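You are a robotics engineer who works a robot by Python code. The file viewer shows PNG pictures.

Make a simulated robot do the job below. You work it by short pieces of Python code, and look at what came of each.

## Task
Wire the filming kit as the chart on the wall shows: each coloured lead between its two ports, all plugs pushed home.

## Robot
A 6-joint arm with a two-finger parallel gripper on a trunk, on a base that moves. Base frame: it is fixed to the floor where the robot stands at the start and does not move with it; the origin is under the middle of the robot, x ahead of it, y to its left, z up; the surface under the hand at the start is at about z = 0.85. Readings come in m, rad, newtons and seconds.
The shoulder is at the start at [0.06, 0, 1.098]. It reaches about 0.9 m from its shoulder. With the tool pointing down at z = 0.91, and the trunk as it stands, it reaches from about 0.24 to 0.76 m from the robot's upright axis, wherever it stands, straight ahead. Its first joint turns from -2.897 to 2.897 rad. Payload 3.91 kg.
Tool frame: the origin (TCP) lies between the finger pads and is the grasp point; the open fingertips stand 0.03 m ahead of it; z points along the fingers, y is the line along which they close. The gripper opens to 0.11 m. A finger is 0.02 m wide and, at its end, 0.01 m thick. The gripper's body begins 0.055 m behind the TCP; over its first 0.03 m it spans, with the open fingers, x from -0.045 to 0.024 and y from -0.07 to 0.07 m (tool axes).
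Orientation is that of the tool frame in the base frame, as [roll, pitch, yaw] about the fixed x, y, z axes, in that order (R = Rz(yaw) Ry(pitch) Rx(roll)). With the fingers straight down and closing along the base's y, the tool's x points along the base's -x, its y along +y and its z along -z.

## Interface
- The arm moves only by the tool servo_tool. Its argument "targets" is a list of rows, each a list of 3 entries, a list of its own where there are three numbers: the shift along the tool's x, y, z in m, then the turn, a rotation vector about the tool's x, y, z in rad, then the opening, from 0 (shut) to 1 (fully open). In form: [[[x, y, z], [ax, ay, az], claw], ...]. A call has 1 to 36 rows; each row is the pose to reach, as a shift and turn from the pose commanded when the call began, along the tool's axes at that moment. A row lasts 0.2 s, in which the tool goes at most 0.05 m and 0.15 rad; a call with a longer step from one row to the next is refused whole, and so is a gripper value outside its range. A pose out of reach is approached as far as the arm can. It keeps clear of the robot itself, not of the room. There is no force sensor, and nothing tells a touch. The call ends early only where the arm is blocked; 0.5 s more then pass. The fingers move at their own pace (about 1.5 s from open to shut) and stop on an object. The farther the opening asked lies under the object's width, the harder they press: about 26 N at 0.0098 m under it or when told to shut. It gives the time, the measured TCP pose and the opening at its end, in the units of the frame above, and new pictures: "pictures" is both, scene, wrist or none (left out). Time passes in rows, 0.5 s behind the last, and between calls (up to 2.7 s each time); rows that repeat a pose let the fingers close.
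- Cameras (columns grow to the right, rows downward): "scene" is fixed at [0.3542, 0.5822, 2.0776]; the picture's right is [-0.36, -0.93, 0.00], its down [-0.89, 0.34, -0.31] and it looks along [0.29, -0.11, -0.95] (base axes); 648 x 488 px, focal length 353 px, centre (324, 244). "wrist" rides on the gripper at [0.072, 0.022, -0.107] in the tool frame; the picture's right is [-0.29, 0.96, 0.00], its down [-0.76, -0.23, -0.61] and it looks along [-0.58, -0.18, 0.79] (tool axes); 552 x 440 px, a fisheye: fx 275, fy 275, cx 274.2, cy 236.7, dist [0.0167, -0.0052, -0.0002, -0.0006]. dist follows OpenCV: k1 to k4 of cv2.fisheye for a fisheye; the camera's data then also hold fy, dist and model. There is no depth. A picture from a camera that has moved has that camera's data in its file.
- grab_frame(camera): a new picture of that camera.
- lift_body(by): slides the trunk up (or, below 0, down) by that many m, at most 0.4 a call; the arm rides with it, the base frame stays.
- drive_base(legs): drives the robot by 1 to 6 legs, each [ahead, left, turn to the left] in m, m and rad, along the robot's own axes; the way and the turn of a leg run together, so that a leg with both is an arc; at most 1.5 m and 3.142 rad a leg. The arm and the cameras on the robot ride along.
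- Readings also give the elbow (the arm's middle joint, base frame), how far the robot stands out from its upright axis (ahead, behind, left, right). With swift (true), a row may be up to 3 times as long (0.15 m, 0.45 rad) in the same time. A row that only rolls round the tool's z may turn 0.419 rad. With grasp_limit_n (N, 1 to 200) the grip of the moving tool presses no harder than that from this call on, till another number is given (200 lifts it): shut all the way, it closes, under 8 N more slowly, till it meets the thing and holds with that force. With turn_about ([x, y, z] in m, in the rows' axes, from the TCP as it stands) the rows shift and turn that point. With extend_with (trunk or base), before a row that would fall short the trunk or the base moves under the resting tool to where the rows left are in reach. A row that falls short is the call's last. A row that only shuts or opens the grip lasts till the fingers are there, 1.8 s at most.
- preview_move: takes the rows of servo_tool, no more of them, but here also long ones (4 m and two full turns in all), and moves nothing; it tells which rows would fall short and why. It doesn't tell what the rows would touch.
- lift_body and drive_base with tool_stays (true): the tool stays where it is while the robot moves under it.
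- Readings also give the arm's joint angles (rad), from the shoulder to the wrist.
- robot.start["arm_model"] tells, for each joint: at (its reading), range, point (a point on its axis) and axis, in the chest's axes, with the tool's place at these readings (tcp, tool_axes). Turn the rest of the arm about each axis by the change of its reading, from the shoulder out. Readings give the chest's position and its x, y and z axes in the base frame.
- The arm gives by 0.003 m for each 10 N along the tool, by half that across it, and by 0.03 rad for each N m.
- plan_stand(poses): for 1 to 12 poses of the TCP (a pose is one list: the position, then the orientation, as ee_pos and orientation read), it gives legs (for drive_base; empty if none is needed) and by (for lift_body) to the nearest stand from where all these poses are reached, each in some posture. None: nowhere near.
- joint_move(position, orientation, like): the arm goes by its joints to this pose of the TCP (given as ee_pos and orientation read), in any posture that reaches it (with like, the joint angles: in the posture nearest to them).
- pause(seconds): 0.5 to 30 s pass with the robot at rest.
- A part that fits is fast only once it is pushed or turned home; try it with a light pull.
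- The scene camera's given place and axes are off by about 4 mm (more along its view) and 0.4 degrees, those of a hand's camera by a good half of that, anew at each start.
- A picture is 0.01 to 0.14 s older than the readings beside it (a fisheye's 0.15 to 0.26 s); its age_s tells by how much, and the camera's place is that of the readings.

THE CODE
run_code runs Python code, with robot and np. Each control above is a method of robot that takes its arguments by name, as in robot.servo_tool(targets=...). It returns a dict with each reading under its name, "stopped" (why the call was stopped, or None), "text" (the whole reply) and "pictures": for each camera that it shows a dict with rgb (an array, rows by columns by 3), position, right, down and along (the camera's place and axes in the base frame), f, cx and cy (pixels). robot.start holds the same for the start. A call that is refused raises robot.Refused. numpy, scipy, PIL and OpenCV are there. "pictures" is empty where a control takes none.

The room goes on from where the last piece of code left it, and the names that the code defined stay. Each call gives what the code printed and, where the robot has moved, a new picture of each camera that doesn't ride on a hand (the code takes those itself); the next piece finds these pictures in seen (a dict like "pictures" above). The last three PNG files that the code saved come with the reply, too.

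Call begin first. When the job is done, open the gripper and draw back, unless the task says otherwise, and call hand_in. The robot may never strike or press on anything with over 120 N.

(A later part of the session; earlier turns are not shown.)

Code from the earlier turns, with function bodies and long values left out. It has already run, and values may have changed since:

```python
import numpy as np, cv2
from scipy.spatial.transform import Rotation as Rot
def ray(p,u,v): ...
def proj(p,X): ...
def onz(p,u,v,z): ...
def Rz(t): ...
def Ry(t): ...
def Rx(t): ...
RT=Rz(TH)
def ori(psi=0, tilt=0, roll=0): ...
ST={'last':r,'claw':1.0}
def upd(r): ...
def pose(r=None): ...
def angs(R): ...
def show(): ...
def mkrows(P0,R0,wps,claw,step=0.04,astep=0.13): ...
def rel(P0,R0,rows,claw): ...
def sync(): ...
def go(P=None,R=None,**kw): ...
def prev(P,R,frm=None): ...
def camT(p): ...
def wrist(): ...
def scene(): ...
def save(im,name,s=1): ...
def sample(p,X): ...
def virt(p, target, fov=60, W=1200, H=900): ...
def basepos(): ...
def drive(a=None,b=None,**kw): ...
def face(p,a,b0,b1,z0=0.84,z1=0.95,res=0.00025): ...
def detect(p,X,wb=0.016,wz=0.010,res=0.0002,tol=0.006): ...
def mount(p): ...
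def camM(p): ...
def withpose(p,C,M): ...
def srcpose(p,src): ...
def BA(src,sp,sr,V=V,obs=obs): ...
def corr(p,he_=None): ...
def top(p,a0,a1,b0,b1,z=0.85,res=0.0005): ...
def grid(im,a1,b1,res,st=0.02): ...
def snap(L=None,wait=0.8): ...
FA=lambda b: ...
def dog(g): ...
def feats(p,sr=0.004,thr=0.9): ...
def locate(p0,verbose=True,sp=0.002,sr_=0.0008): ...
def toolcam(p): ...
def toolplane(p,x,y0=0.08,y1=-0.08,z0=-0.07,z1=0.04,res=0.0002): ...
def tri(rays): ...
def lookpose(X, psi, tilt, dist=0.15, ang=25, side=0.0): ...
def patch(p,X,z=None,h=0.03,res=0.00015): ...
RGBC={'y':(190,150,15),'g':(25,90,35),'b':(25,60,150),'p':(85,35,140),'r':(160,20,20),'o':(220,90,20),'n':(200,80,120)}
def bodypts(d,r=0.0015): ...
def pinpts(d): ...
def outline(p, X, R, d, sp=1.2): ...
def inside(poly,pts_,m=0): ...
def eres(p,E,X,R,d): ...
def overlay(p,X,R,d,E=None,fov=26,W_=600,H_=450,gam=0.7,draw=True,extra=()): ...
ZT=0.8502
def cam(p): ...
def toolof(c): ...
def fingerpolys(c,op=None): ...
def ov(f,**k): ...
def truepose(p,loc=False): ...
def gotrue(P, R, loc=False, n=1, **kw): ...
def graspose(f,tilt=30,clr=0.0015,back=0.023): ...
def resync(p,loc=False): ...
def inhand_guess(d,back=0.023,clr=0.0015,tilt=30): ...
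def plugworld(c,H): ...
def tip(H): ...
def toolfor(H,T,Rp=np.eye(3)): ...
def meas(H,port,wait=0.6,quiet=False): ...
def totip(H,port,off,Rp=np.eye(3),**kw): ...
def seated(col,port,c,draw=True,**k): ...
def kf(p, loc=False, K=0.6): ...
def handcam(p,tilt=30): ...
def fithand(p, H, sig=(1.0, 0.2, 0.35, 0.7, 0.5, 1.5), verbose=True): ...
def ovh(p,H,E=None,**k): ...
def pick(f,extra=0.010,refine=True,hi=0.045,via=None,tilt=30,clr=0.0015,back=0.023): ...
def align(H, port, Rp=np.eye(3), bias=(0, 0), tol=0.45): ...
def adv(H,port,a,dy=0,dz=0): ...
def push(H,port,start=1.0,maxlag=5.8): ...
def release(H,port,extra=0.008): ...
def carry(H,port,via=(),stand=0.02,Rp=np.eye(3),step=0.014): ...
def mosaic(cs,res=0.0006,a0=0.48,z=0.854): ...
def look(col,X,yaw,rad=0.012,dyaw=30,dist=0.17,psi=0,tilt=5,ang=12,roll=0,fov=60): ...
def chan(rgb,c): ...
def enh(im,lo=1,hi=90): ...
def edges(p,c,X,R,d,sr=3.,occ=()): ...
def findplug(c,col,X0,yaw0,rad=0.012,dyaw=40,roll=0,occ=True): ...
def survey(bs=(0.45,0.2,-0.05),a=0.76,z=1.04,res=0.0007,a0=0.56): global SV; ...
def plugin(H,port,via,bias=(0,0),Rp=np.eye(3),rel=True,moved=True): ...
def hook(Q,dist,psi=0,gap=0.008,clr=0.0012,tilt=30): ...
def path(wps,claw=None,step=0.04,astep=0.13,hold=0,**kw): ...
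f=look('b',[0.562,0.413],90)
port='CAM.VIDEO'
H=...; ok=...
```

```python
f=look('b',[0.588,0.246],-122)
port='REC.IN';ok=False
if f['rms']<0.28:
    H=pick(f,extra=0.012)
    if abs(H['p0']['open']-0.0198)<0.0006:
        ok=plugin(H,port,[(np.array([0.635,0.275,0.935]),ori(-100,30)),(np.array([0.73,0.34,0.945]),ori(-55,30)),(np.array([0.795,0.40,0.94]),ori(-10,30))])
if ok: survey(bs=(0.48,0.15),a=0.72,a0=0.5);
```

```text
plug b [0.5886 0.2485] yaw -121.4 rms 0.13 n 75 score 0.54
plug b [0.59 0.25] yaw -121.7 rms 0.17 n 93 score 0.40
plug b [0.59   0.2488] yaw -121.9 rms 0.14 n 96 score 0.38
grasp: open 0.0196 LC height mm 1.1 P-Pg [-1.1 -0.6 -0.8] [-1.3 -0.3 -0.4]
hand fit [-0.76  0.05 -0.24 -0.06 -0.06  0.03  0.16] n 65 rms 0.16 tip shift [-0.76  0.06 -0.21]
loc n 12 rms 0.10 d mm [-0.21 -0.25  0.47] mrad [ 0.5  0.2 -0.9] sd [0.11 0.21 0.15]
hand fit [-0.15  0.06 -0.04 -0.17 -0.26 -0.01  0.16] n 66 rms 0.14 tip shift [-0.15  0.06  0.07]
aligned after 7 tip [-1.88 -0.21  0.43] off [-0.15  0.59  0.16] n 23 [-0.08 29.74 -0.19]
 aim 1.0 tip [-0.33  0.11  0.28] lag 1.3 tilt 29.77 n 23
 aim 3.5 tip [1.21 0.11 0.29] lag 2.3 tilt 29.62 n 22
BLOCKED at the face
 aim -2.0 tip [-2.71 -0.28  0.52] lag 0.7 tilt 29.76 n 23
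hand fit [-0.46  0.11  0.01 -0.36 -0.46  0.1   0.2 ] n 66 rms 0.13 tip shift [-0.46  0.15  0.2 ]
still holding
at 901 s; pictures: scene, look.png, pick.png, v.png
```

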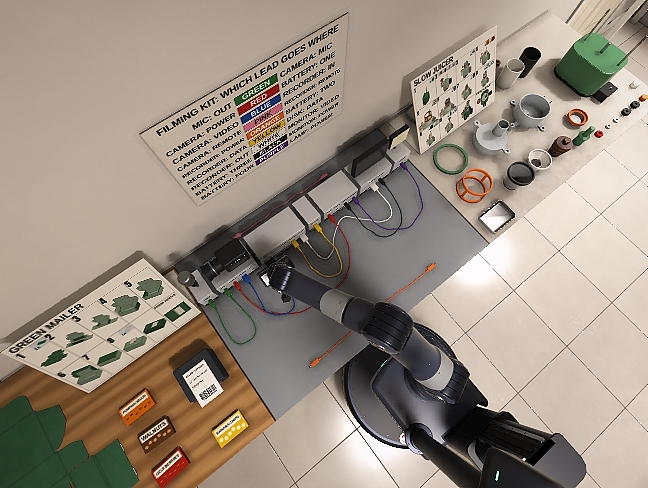

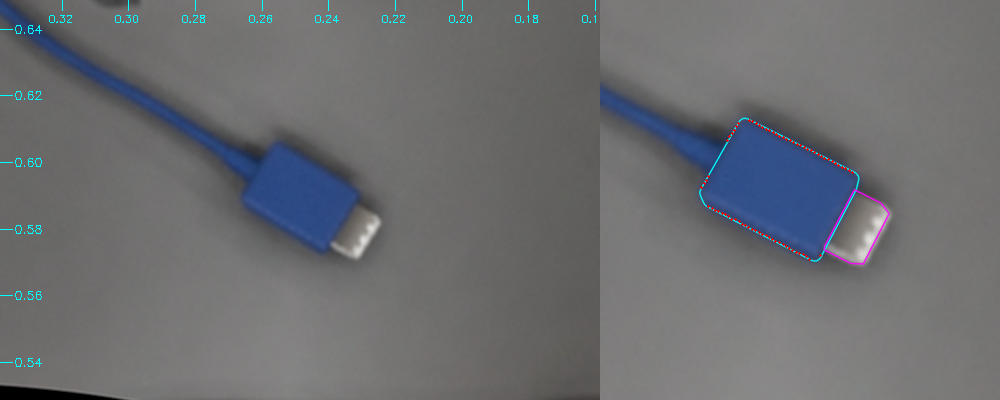

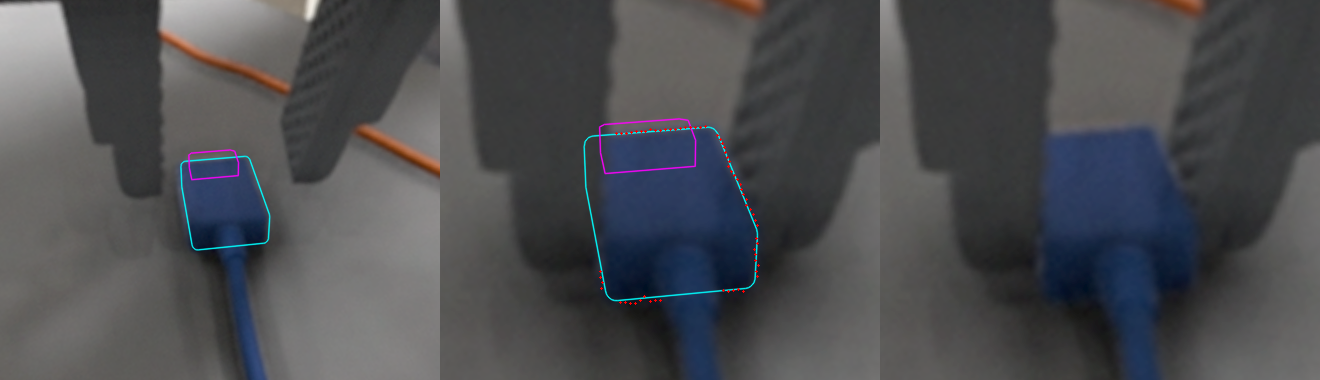

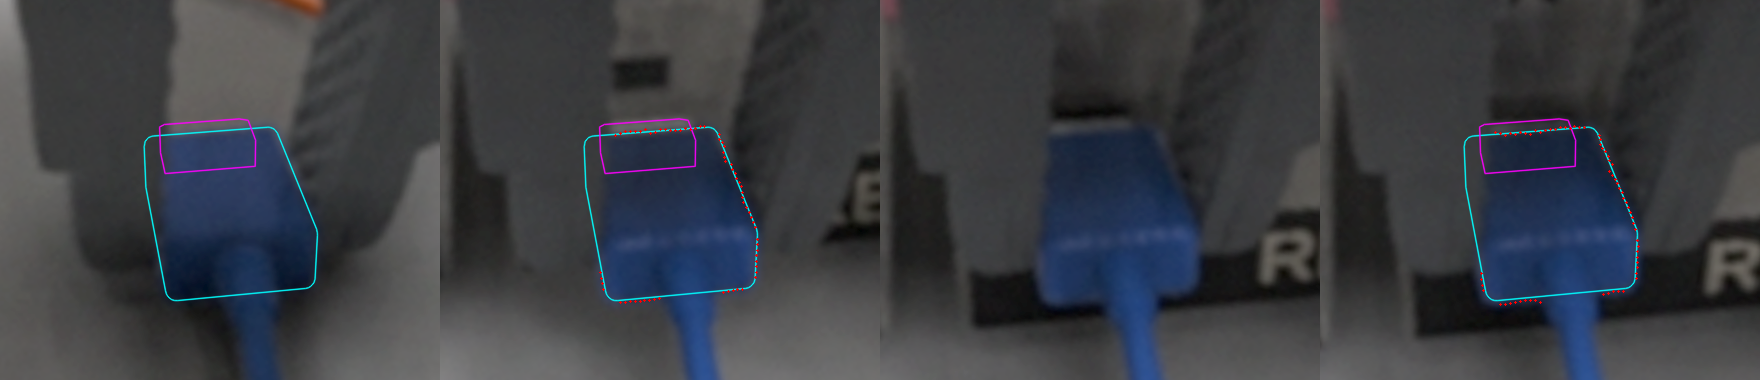

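```python
def push(H,port,start=1.0,maxlag=5.8):
    pl=H['d']['pl']*1e3;a=start;last=-9
    while True:
        p,c,e=adv(H,port,a);lag=a-e[0]
        if c['nf']<4: print('cannot locate');return False,p
        if e[0]<1.6 and lag>2.2 and e[0]-last<0.6: print('BLOCKED at the face');adv(H,port,-2);return False,p
        if e[0]>pl+2.5: print('TOO DEEP: slipping?');adv(H,port,e[0]);return False,p
        if lag>4.3 and e[0]-last<0.25:
            ST['depth']=e[0];ok=e[0]>pl-1.5
            print('stop at %.2f of %.1f'%(e[0],pl),'HOME' if ok else 'SHORT');p,c,e=adv(H,port,e[0]+0.3);return ok,p
        if lag>maxlag+1.5: print('high force');p,c,e=adv(H,port,e[0]+0.3);return False,p
        last=e[0];a=min(a+(1.5 if e[0]<1.6 and a>2 else 2.5),e[0]+maxlag+(1.0 if lag>maxlag-1 else 0))
ok=plugin(H,port,None,bias=(0.1,0.25),moved=False)
if ok: survey(bs=(0.48,0.15),a=0.72,a0=0.5);
```

```text
hand fit [-0.33  0.03  0.   -0.13 -0.55 -0.    0.21] n 66 rms 0.13 tip shift [-0.33  0.03  0.23]
aligned after 4 tip [-2.46  0.4   0.16] off [0.57 0.38 0.35] n 23 [-0.1  29.75 -0.19]
 aim 1.0 tip [ 0.15 -0.08  0.27] lag 0.9 tilt 29.73 n 23
 aim 3.5 tip [ 1.55 -0.1   0.29] lag 1.9 tilt 29.57 n 22
 aim 5.0 tip [ 2.14 -0.18  0.27] lag 2.9 tilt 29.47 n 23
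 aim 7.5 tip [ 3.46 -0.1   0.27] lag 4.0 tilt 29.29 n 23
 aim 9.3 tip [ 3.95 -0.14  0.28] lag 5.3 tilt 29.14 n 22
 aim 10.7 tip [ 6.66 -0.16  0.25] lag 4.1 tilt 29.26 n 22
 aim 12.5 tip [ 7.84 -0.15  0.24] lag 4.6 tilt 29.40 n 22
 aim 13.6 tip [ 8.51 -0.13  0.23] lag 5.1 tilt 29.03 n 22
 aim 15.3 tip [ 8.53 -0.13  0.22] lag 6.8 tilt 28.91 n 22
stop at 8.53 of 9.0 HOME
 aim 8.8 tip [ 8.55 -0.14  0.29] lag 0.3 tilt 29.74 n 22
hand fit [-0.43  0.04  0.03 -0.23 -0.21  0.05  0.24] n 66 rms 0.14 tip shift [-0.43  0.07  0.11]
 aim 7.1 tip [ 8.52 -0.15  0.32] lag -1.4 tilt 30.20 n 22
 aim 13.0 tip [ 8.53 -0.14  0.25] lag 4.5 tilt 29.45 n 22
 aim 8.7 tip [ 8.52 -0.14  0.29] lag 0.2 tilt 29.82 n 22
held the pull final 8.52
released
at 929 s; pictures: scene, v.png, survey.png
```

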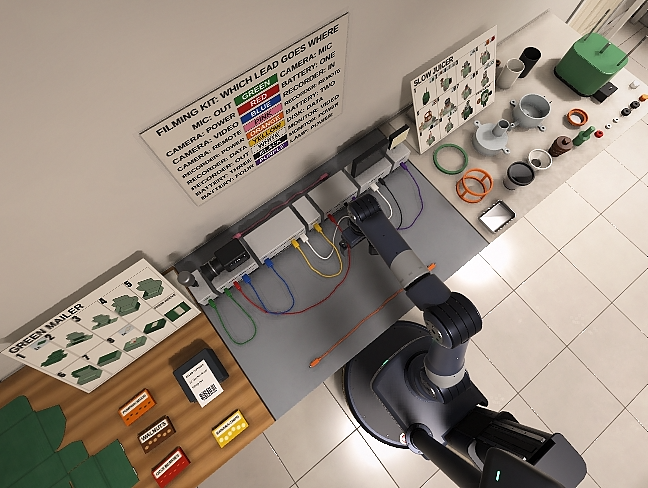

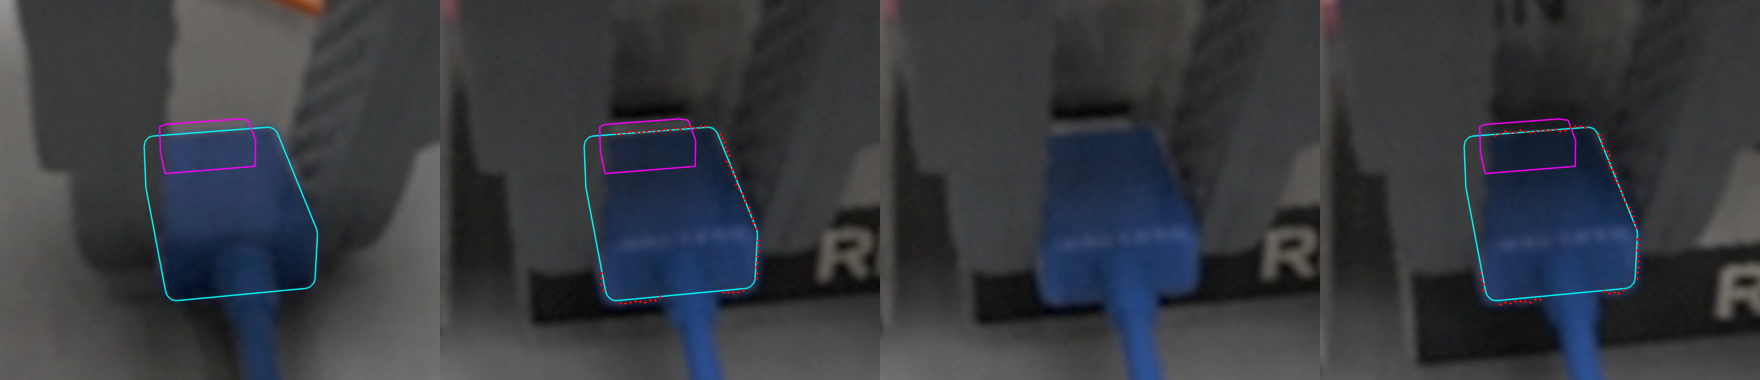

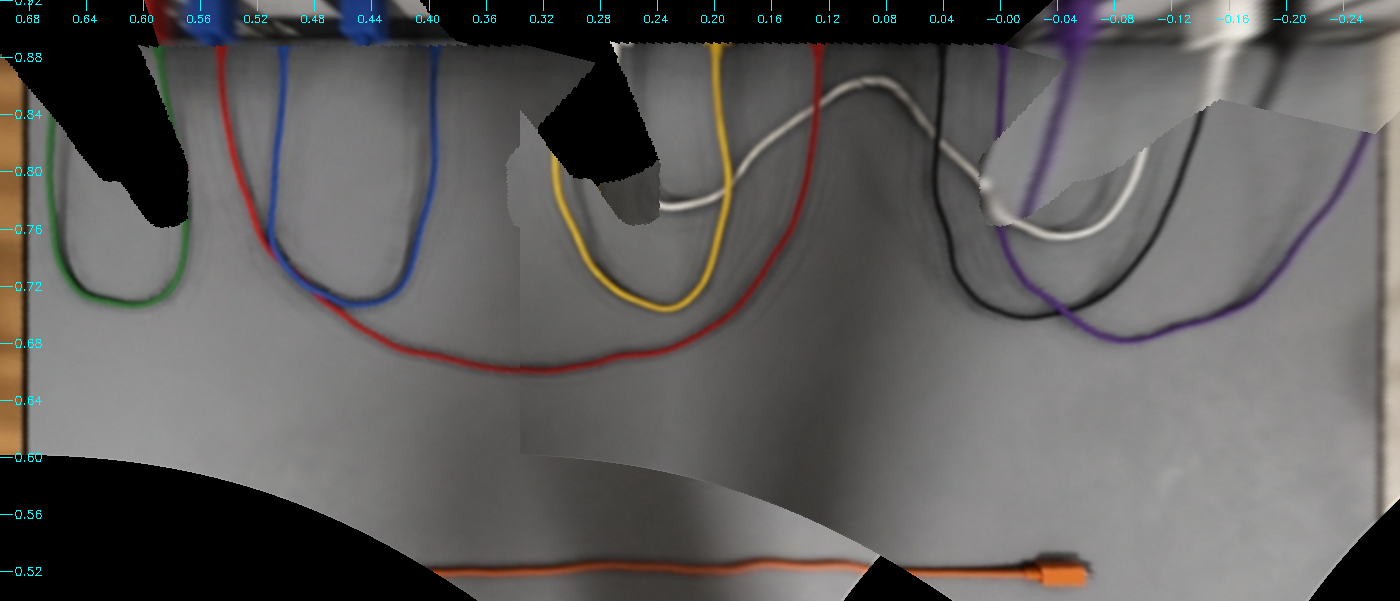

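```python
go([0.66,0.45,1.0],ori(0,0))
f=look('o',[0.516,0.481],90)
port='REC.POWER';ok=False
if f['rms']<0.28:
    H=pick(f,extra=0.012)
    if abs(H['p0']['open']-0.0118)<0.0006:
        ok=plugin(H,port,[(np.array([0.56,0.46,0.935]),ori(82,30)),(np.array([0.66,0.42,0.945]),ori(60,30)),(np.array([0.74,0.37,0.95]),ori(30,30)),(np.array([0.795,0.337,0.945]),ori(5,30))])
if ok: survey(bs=(0.4,0.05),a=0.68,a0=0.48);
```

```text
plug o [0.5163 0.4827] yaw 90.5 rms 0.12 n 75 score 0.69
plug o [0.5175 0.481 ] yaw 91.5 rms 0.23 n 73 score 0.60
plug o [0.5166 0.4809] yaw 90.7 rms 0.22 n 74 score 0.58
grasp: open 0.0118 LC height mm 1.0 P-Pg [ 0.5  0.6 -0.1] [ 0.3  0.2 -0.6]
hand fit [-0.5   0.13 -0.25 -0.06 -0.06  0.54  0.22] n 40 rms 0.20 tip shift [-0.5   0.35 -0.22]
loc n 12 rms 0.08 d mm [-0.9   1.15  1.06] mrad [ 0.3  0.1 -0.3] sd [0.11 0.16 0.15]
hand fit [-0.54 -0.01  0.04 -0.08 -1.04  0.13  0.24] n 42 rms 0.16 tip shift [-0.55  0.05  0.48]
aligned after 4 tip [-1.46 -0.01 -0.42] off [-1.03 -0.35  0.48] n 19 [-0.79 30.18  0.32]
 aim 1.0 tip [0.7  0.15 0.29] lag 0.3 tilt 30.10 n 19
 aim 3.5 tip [2.33 0.11 0.26] lag 1.2 tilt 30.16 n 19
 aim 6.0 tip [3.66 0.13 0.3 ] lag 2.3 tilt 30.04 n 20
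 aim 8.5 tip [4.93 0.14 0.28] lag 3.6 tilt 29.73 n 19
 aim 10.7 tip [8.42 0.09 0.25] lag 2.3 tilt 29.76 n 19
 aim 13.2 tip [9.21 0.1  0.22] lag 4.0 tilt 29.59 n 19
 aim 15.0 tip [9.21 0.1  0.19] lag 5.8 tilt 29.35 n 19
stop at 9.21 of 9.5 HOME
 aim 9.5 tip [9.23 0.08 0.27] lag 0.3 tilt 30.16 n 20
hand fit [-0.43 -0.02  0.04 -0.07 -1.06 -0.06  0.32] n 42 rms 0.17 tip shift [-0.44 -0.04  0.49]
 aim 7.8 tip [9.23 0.09 0.28] lag -1.4 tilt 30.36 n 20
 aim 13.7 tip [9.25 0.1  0.2 ] lag 4.5 tilt 29.67 n 20
 aim 9.4 tip [9.25 0.1  0.23] lag 0.2 tilt 30.05 n 20
held the pull final 9.25
released
at 979 s; pictures: scene, pick.png, v.png, survey.png
```

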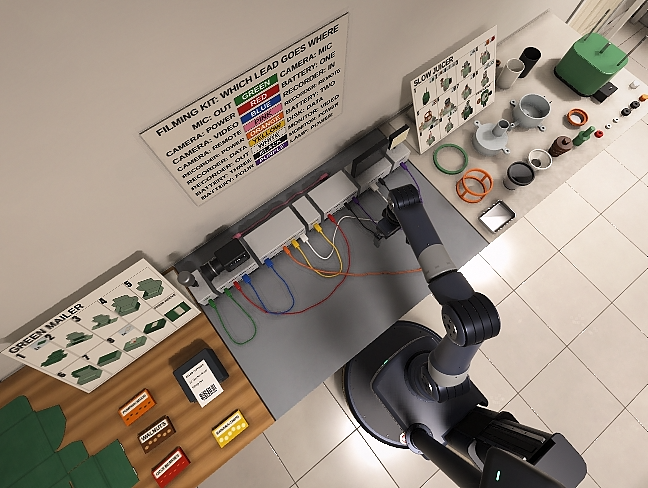

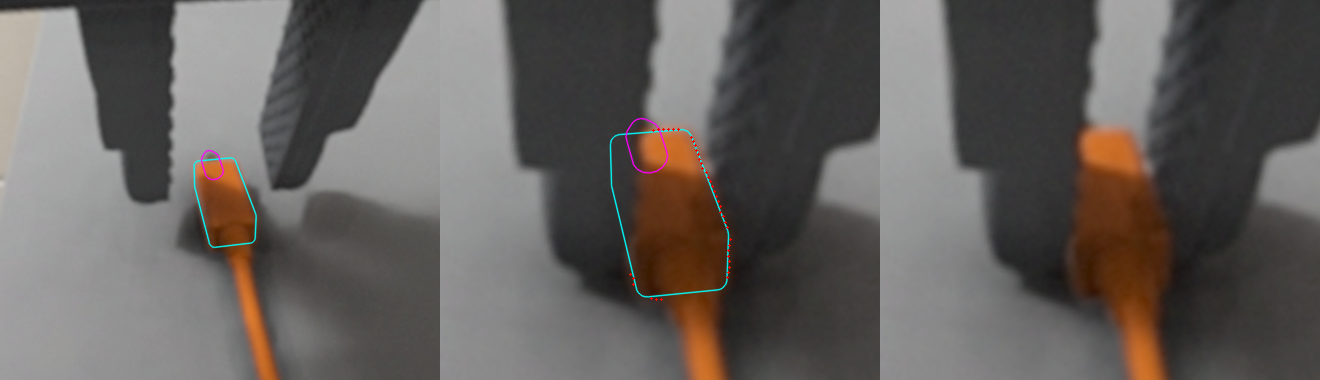

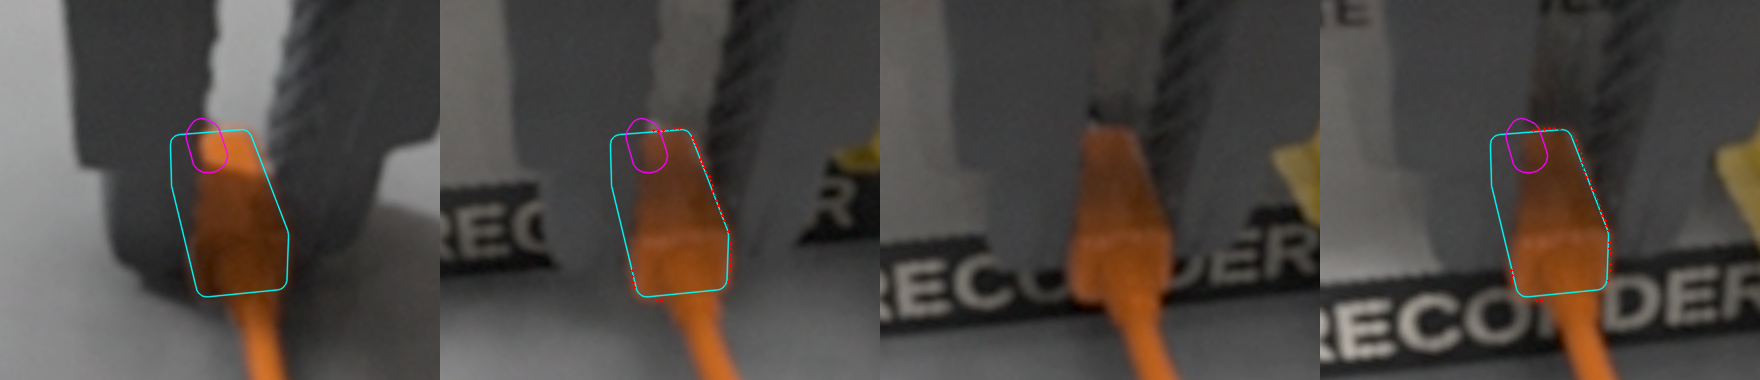

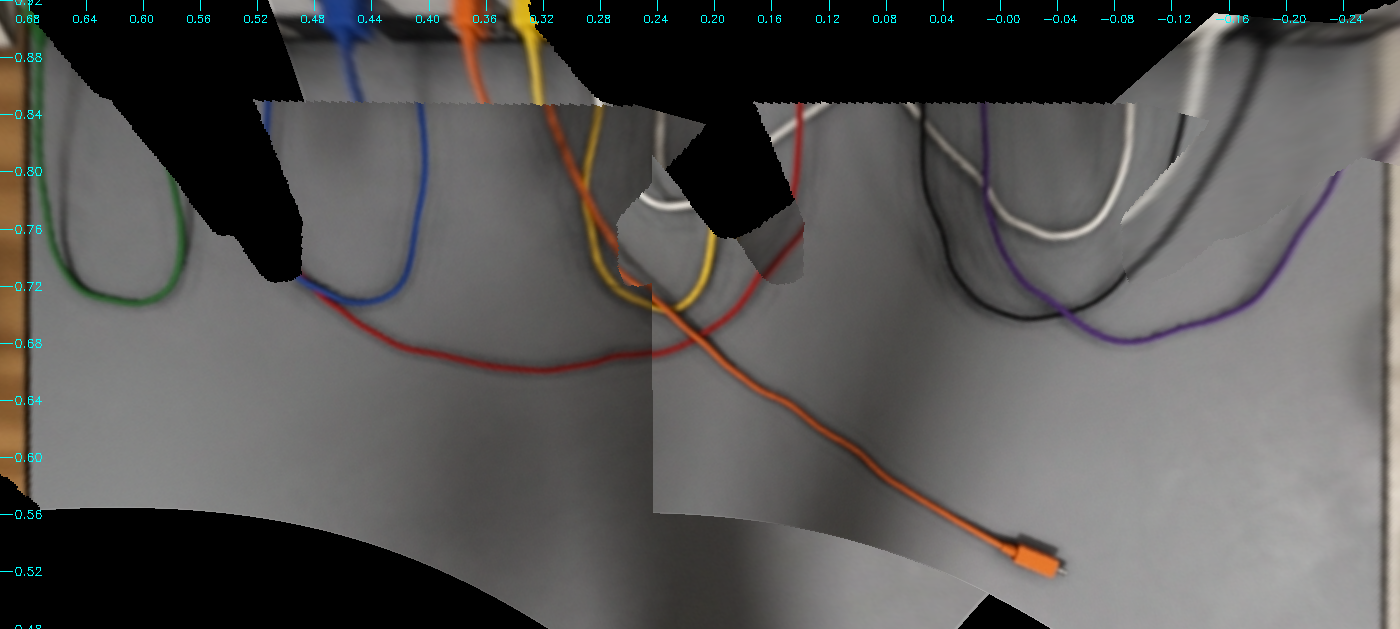

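```python
f=look('o',[0.528,-0.025],-112)
port='BAT.TWO';ok=False
if f['rms']<0.28:
    H=pick(f,extra=0.012)
    if abs(H['p0']['open']-0.0118)<0.0006:
        P0,R0=ST['cmd'];go(P0+[0.005,0.006,0.004],step=0.005)
        ok=plugin(H,port,[(np.array([0.59,0.01,0.935]),ori(-100,30)),(np.array([0.68,0.04,0.95]),ori(-65,30)),(np.array([0.75,0.075,0.955]),ori(-30,30)),(np.array([0.795,0.096,0.95]),ori(-5,30))])
if ok: survey(bs=(0.4,0.05),a=0.72,a0=0.48);
```

```text
plug o [ 0.5289 -0.0242] yaw -112.3 rms 0.15 n 74 score 0.70
plug o [ 0.5301 -0.0237] yaw -112.6 rms 0.24 n 73 score 0.62
plug o [ 0.531  -0.0225] yaw -113.2 rms 0.28 n 74 score 0.61
grasp: open 0.0118 LC height mm 2.9 P-Pg [-0.3  0.   1.5] [0.1 0.2 1.4]
hand fit [-1.61  0.03 -0.21  0.03  0.01  0.05  0.45] n 42 rms 0.14 tip shift [-1.61  0.06 -0.22]
loc n 9 rms 0.07 d mm [-1.52  0.44  0.14] mrad [-0.6 -0.2  0.6] sd [0.12 0.21 0.15]
hand fit [-0.32  0.03 -0.02 -0.05 -0.43 -0.07  0.35] n 43 rms 0.16 tip shift [-0.32  0.01  0.16]
aligned after 7 tip [-1.32 -0.19  0.36] off [0.04 0.85 1.21] n 11 [-0.02 30.4   0.01]
 aim 1.0 tip [0.59 0.13 0.05] lag 0.4 tilt 30.43 n 12
 aim 3.5 tip [2.69 0.11 0.05] lag 0.8 tilt 30.33 n 13
 aim 6.0 tip [3.63 0.1  0.07] lag 2.4 tilt 30.01 n 13
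 aim 8.5 tip [4.7  0.08 0.08] lag 3.8 tilt 29.76 n 12
 aim 10.5 tip [5.42 0.08 0.04] lag 5.1 tilt 29.60 n 12
 aim 12.2 tip [8.9  0.05 0.01] lag 3.3 tilt 29.85 n 11
 aim 14.7 tip [ 9.58  0.07 -0.03] lag 5.1 tilt 29.67 n 12
 aim 16.4 tip [ 9.58  0.07 -0.05] lag 6.8 tilt 29.45 n 12
stop at 9.58 of 9.5 HOME
 aim 9.9 tip [9.58 0.04 0.05] lag 0.3 tilt 30.49 n 12
hand fit [-0.23  0.02  0.03  0.01 -0.84  0.01  0.37] n 43 rms 0.17 tip shift [-0.23  0.02  0.39]
 aim 8.2 tip [9.57 0.04 0.04] lag -1.4 tilt 30.59 n 12
 aim 14.1 tip [ 9.6   0.04 -0.03] lag 4.5 tilt 29.89 n 11
 aim 9.8 tip [ 9.59  0.04 -0.01] lag 0.2 tilt 30.21 n 11
held the pull final 9.59
released
at 1034 s; pictures: scene, pick.png, v.png, survey.png
```

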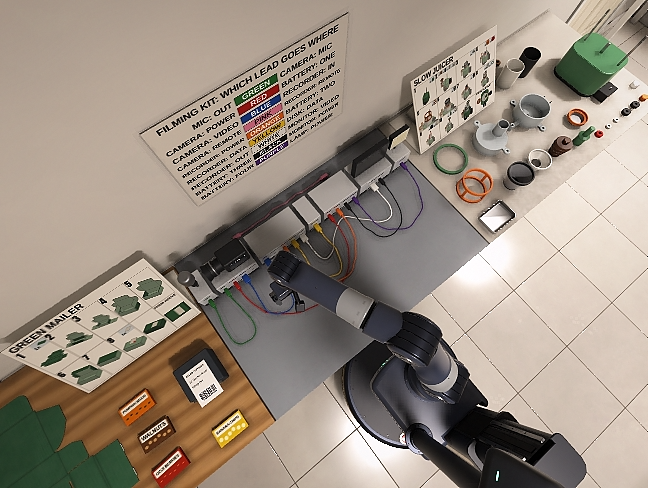

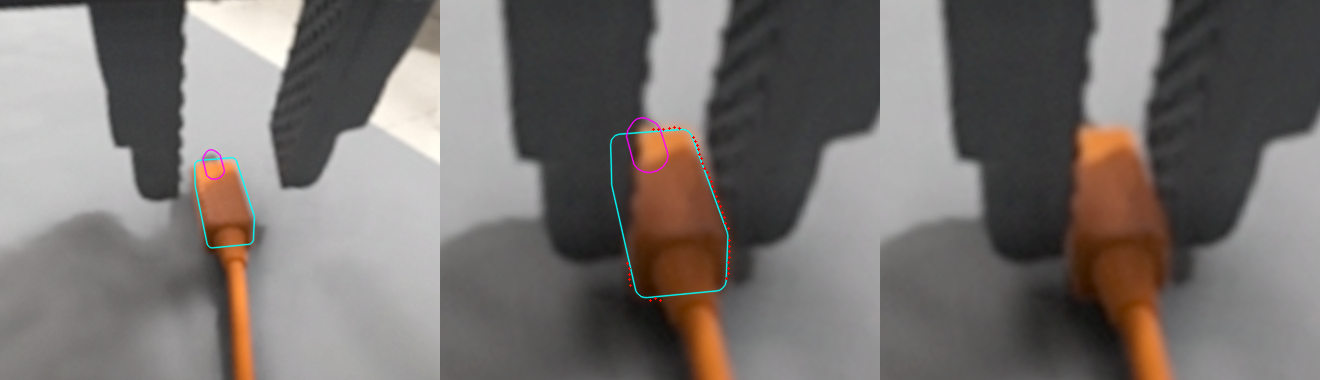

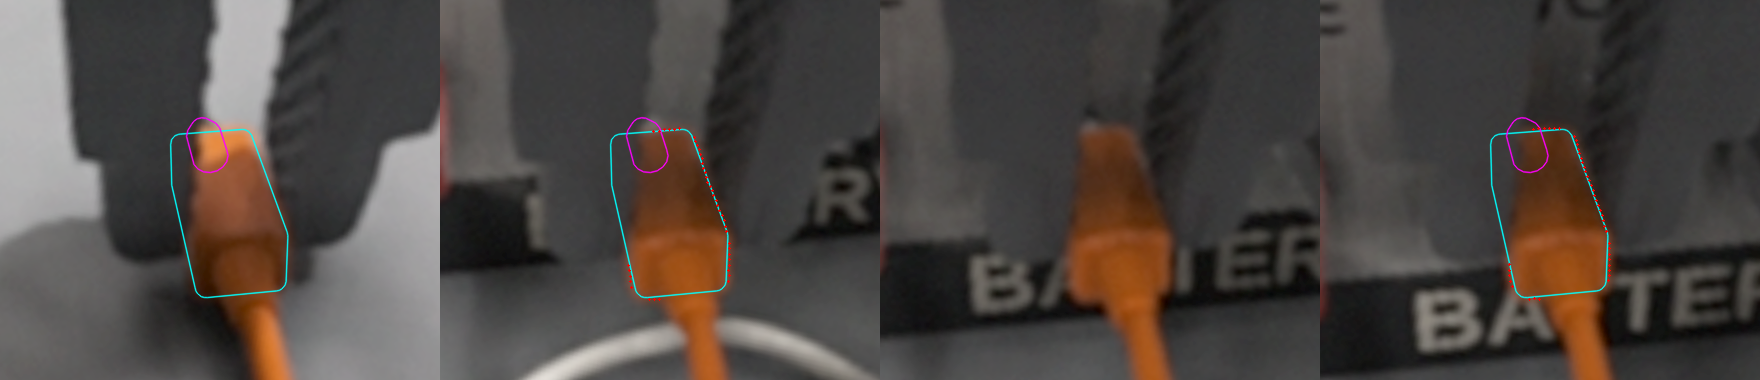

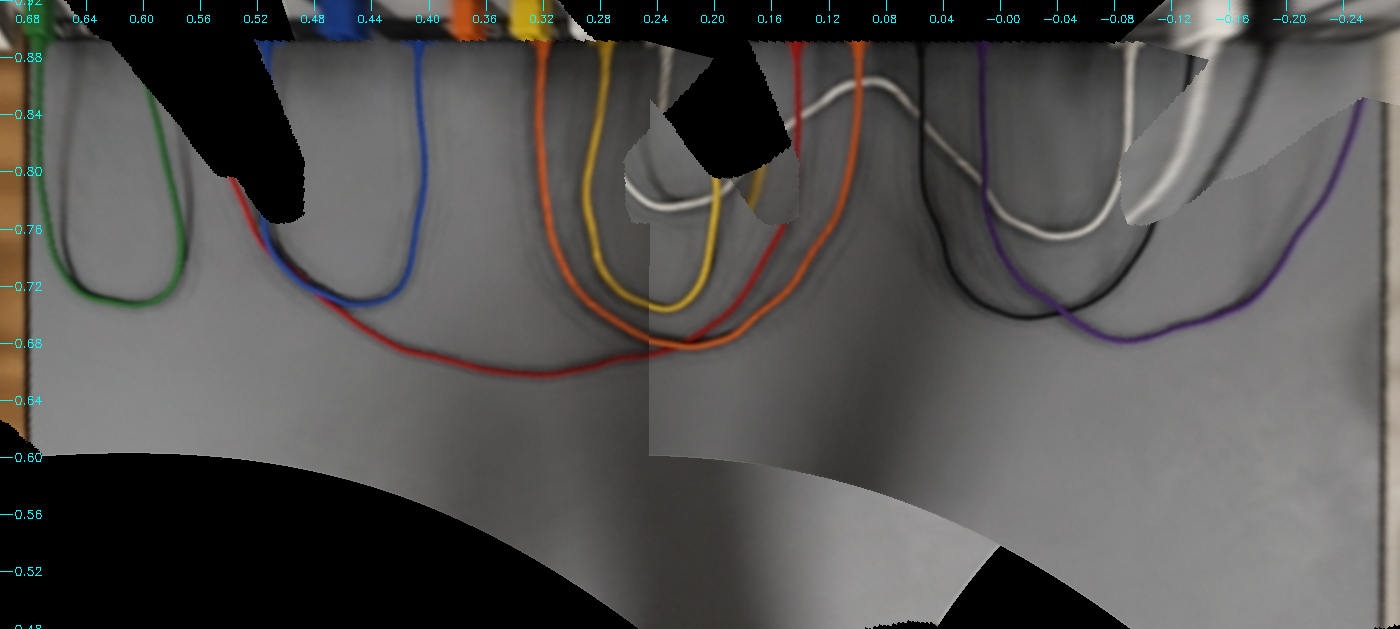

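```python
def tobase(P,R): return list(RT@np.array(P,float))+list(Rot.from_matrix(RT@R).as_euler('xyz'))
print(robot.plan_stand(poses=[tobase([1.035,0.04,0.885],ori(-90,0)),tobase([1.03,0.04,1.0],ori(-90,0))])['text'])
go([0.68,0.42,1.0],ori(0,5))
upd(robot.lift_body(by=0.17,tool_stays=True));sync();show();print(ST['last']['chest position'],ST['last']['trunk travel left (down, up)'])
for P,R in(([0.62,0.45,0.99],ori(-90,30)),([0.53,0.43,0.96],ori(-95,62))):
    tx=prev(P,R);print(tx)
    if 'every row' in tx: go(P,R)
p=snap();c=kf(p,K=1)
q=virt(c,[0.40,0.2,0.78],100,1200,1000)
im=np.ascontiguousarray((255*(q['rgb']/255.)**0.6).astype(np.uint8))
for a in(0.30,0.35,0.40,0.45):
    uv=proj(q,np.array([[a,0.205,z] for z in(0.7,1.1)]));cv2.line(im,tuple(np.round(uv[0]).astype(int).tolist()),tuple(np.round(uv[1]).astype(int).tolist()),(0,255,255),1);cv2.putText(im,str(a),tuple(np.round(uv[0]).astype(int).tolist()),0,0.5,(0,255,255))
for z in(0.75,0.8,0.85,0.9,0.95,1.0):
    uv=proj(q,np.array([[a,0.205,z] for a in(0.28,0.47)]));cv2.line(im,tuple(np.round(uv[0]).astype(int).tolist()),tuple(np.round(uv[1]).astype(int).tolist()),(255,255,0),1);cv2.putText(im,str(z),tuple(np.round(uv[0]).astype(int).tolist()),0,0.5,(255,255,0))
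save(im,'v.png');CH=c
```

```text
legs: [[0.3, -0.075, 0.0], [0.0, 0.0, 0.262]]
by: -0.1
P [0.6805 0.4197 0.9983] psi,tilt,roll [-0.08  4.64 -0.03] open 0.1102 q [-0.478, 0.733, 0.0, 1.513, -0.051, 0.822, 0.51] t 1038.3 stopped None
[0.1234, 0.2531, 1.1474] [-0.588, 0.002]
every row is in reach
every row is in reach
at 1044 s; pictures: scene, v.png
```

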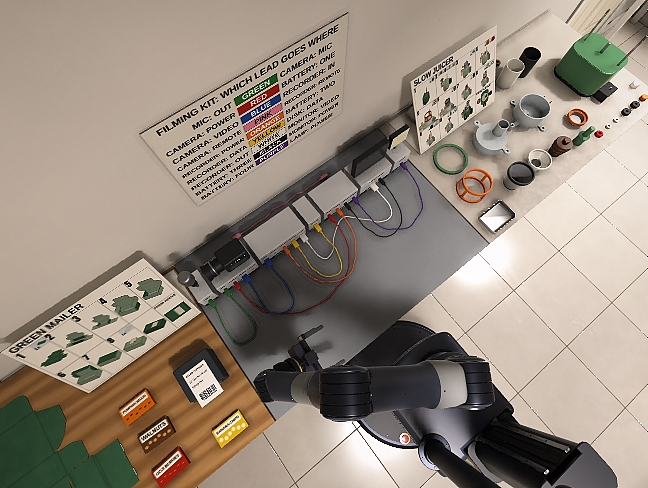

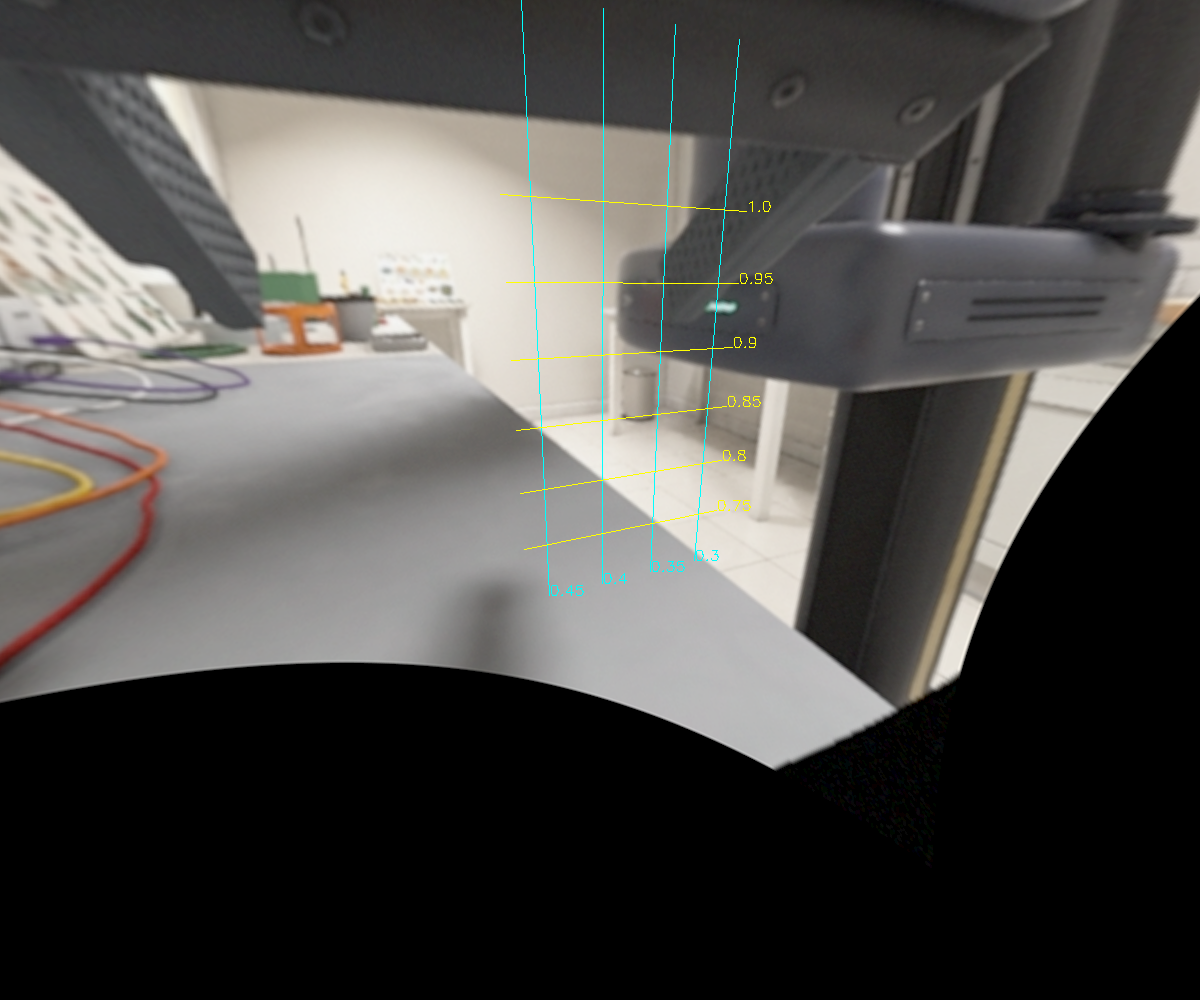

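```python
go([0.60,0.50,1.0],ori(-60,15))
P,R=[0.45,0.52,0.94],ori(-45,0);tx=prev(P,R);print(tx)
if 'every row' in tx:
    go(P,R);p=snap();c=kf(p,K=1)
    B,A=np.meshgrid(np.arange(0.9,-0.4,-0.0015),np.arange(1.0,0.2,-0.0015))
    im=np.ascontiguousarray(sample(c,np.stack([A,B,0*A],-1)))
    cv2.circle(im,(int((0.9-0.13)/0.0015),int((1.0-0.34)/0.0015)),int(0.296/0.0015),(255,0,0),1)
    save(grid(im,1.0,0.9,0.0015,0.1),'v.png')
go([0.6,0.45,1.02],ori(-45,0))
go([0.80,0.15,1.02],ori(-90,0),claw=0.036/0.11,hold=3);upd(robot.pause(seconds=0.5));show()
print(ST['last']['stands out'],pose()[0][0]-basepos()[0][0],ST['last']['chest position'])
```

```text
every row is in reach
P [0.7988 0.1473 1.0159] psi,tilt,roll [-89.76  -0.23  -0.15] open 0.0366 q [0.105, 0.888, 0.0, 1.148, 0.003, 1.107, 1.461] t 1053.8 stopped None
[0.665, 0.296, 0.296, 0.296] 0.6112724641061386 [0.1235, 0.2519, 1.1467]
at 1054 s; pictures: scene, v.png
```

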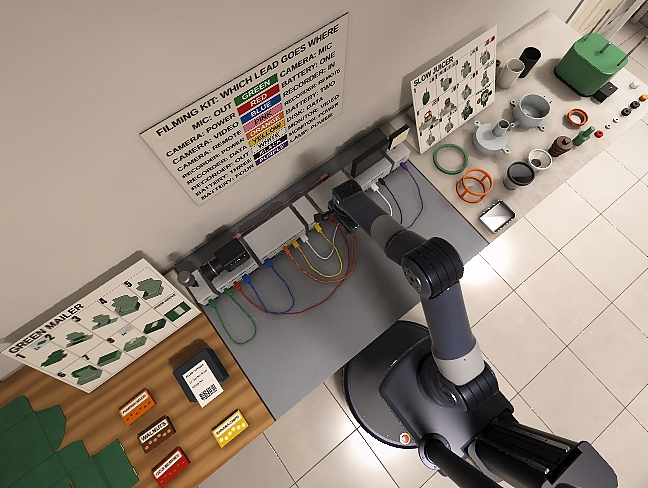

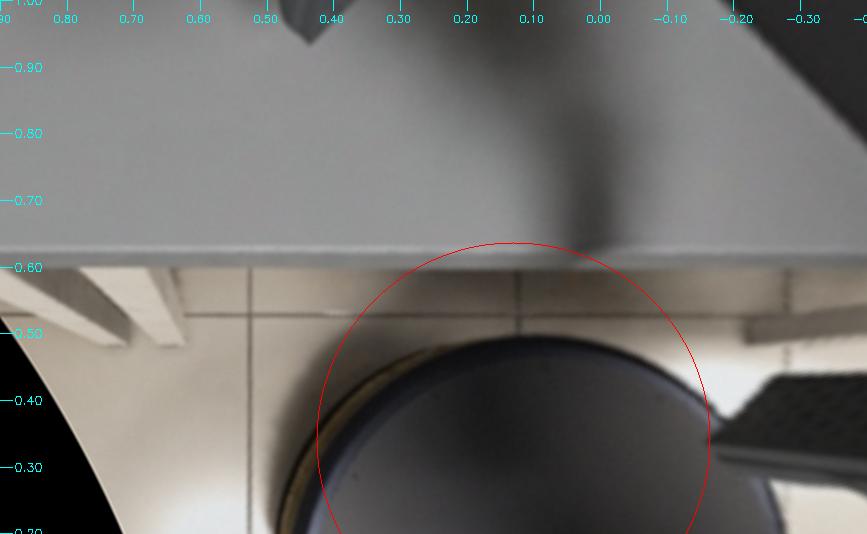

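```python
go([0.68,0.28,1.06],ori(-90,0))
drive(0.315,0.10);show();print(ST['last']['chest position'])
path([(np.array([0.85,0.14,1.06]),ori(-90,0)),(np.array([0.97,0.11,1.02]),ori(-90,0))])
p=snap();c=kf(p,K=1);show();print(ST['last']['stands out'],ST['last']['chest position'])
save(np.vstack([grid(top(c,0.97,1.12,-0.1,0.22,z,0.0003),1.12,0.22,0.0003) for z in(0.853,0.934)]),'v.png')
save(p['rgb'][::-1,::-1],'w.png',2)
```

```text
base (array([0.3135, 0.1016]), -0.0030000000000000027) None
P [0.8094 0.1715 1.0575] psi,tilt,roll [-89.87  -0.23  -0.09] open 0.0366 q [-0.164, 0.565, 0.0, 1.58, 0.003, 0.997, 1.73] t 1057.4 stopped None
[0.278, 0.1877, 1.147]
P [0.9687 0.1101 1.0195] psi,tilt,roll [-89.87   0.06   0.09] open 0.0366 q [-0.017, 0.983, 0.0, 0.955, 0.0, 1.201, 1.585] t 1059.9 stopped None
[0.707, 0.296, 0.296, 0.296] [0.2784, 0.1877, 1.147]
at 1060 s; pictures: scene, v.png, w.png
```

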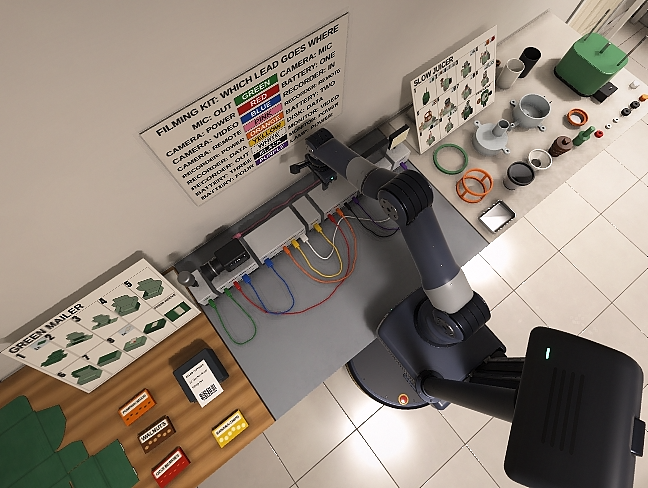

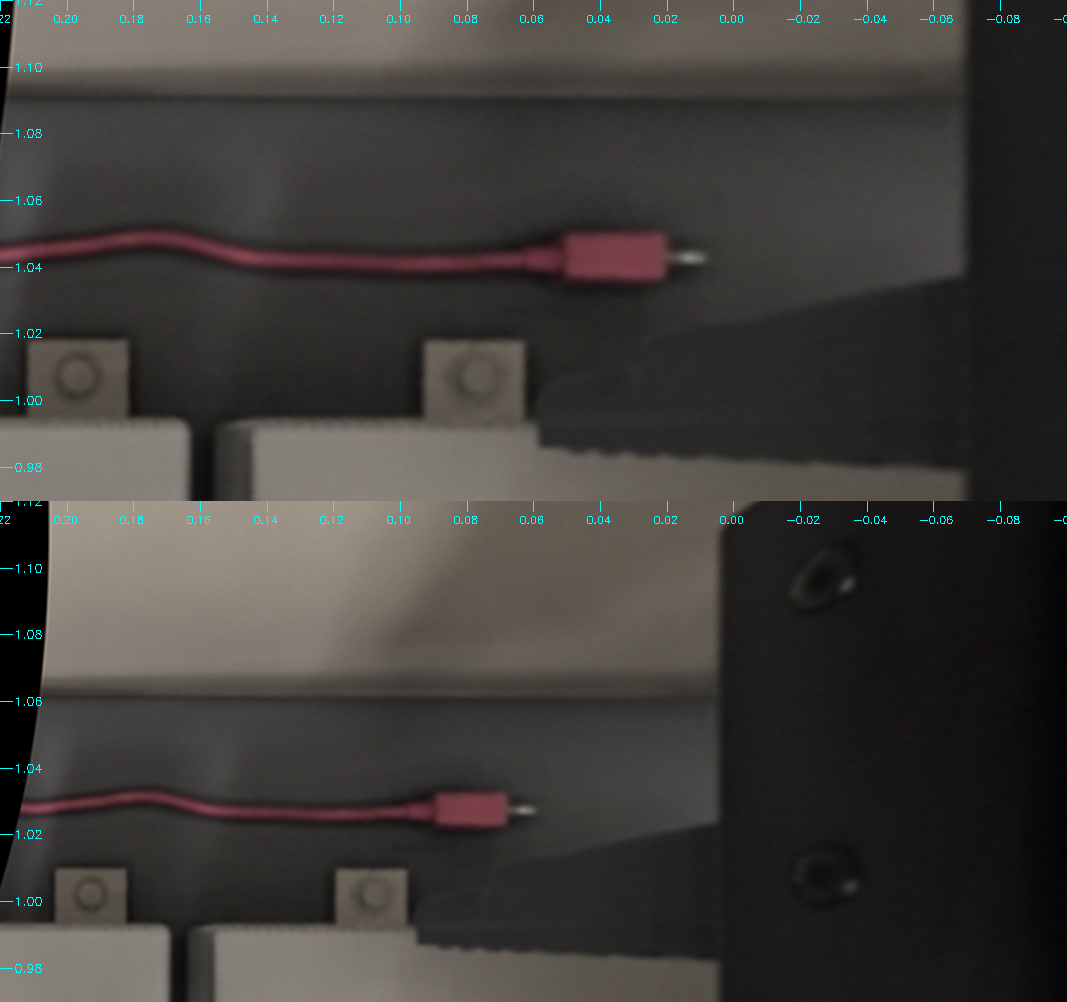

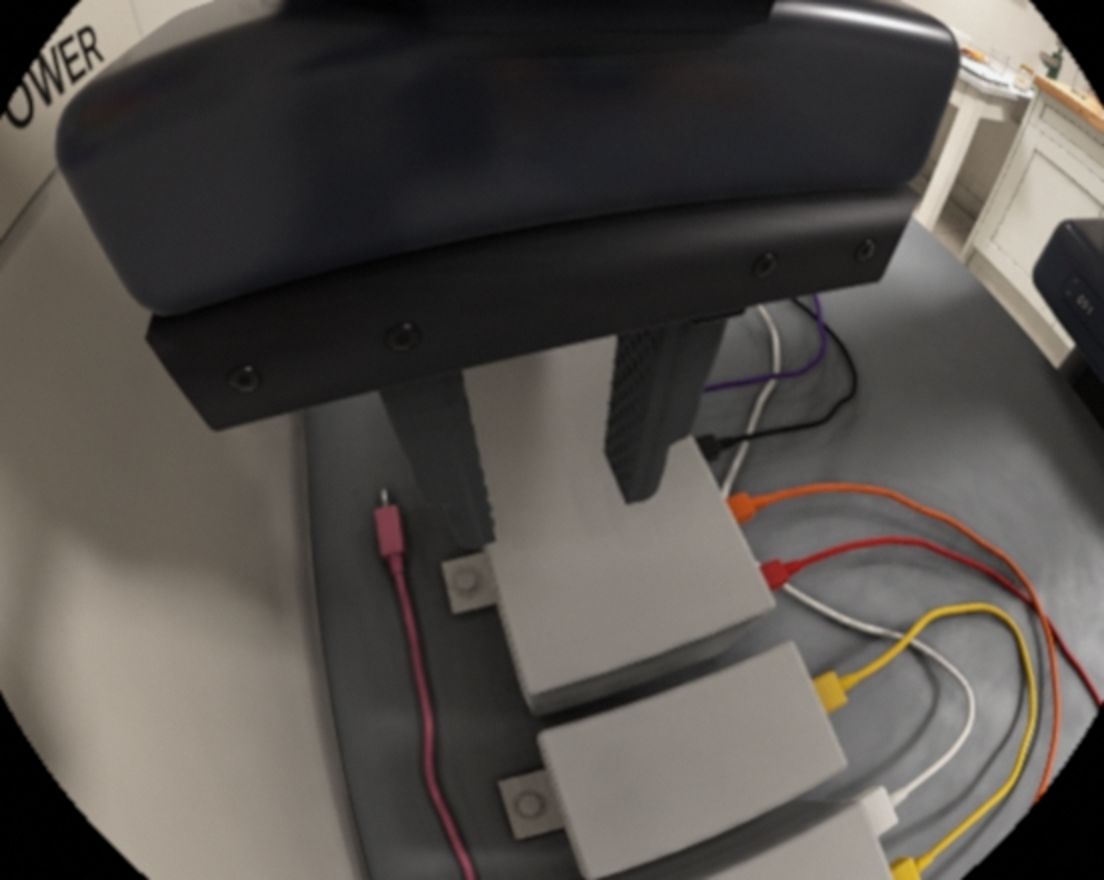

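```python
RGBC['n']=(140,60,80)
f=findplug(c,'n',[1.042,0.037],-90,rad=0.006,dyaw=9)
Rg=ori(-90,0);Pg=np.array([1.0345,f['X'][1]+0.002,ZT+0.0035+0.031])
print(prev(Pg,Rg),prev(Pg+[0,0,0.1],Rg))
go([1.02,Pg[1]+0.01,1.0],Rg,claw=0.034/0.11,step=0.02);c=kf(snap(),K=0.7)
go(Pg+[0,0,0.085],Rg,step=0.01);p=snap();c=kf(p,K=0.6);show();print(ST['last']['stands out'][0]+basepos()[0][0],ST['last']['chest position'])
f=findplug(c,'n',f['X'],-90,rad=0.004,dyaw=6)
save(np.vstack([grid(top(c,0.97,1.12,-0.05,0.15,z,0.0003),1.12,0.15,0.0003) for z in(0.853,0.934)]),'v.png')
save(p['rgb'][::-1,::-1],'w.png',1.6)
```

```text
plug n [1.0425 0.0386] yaw -90.1 rms 0.20 n 46 score 0.36
every row is in reach every row is in reach
P [1.0343 0.0425 0.9697] psi,tilt,roll [-89.87   0.06   0.09] open 0.0336 q [0.087, 1.267, 0.0, 0.545, -0.002, 1.328, 1.48] t 1064.1 stopped None
1.0865326478960826 [0.2771, 0.1882, 1.1465]
plug n [1.0419 0.0387] yaw -89.6 rms 0.19 n 60 score 0.44
at 1064 s; pictures: scene, v.png, w.png
```

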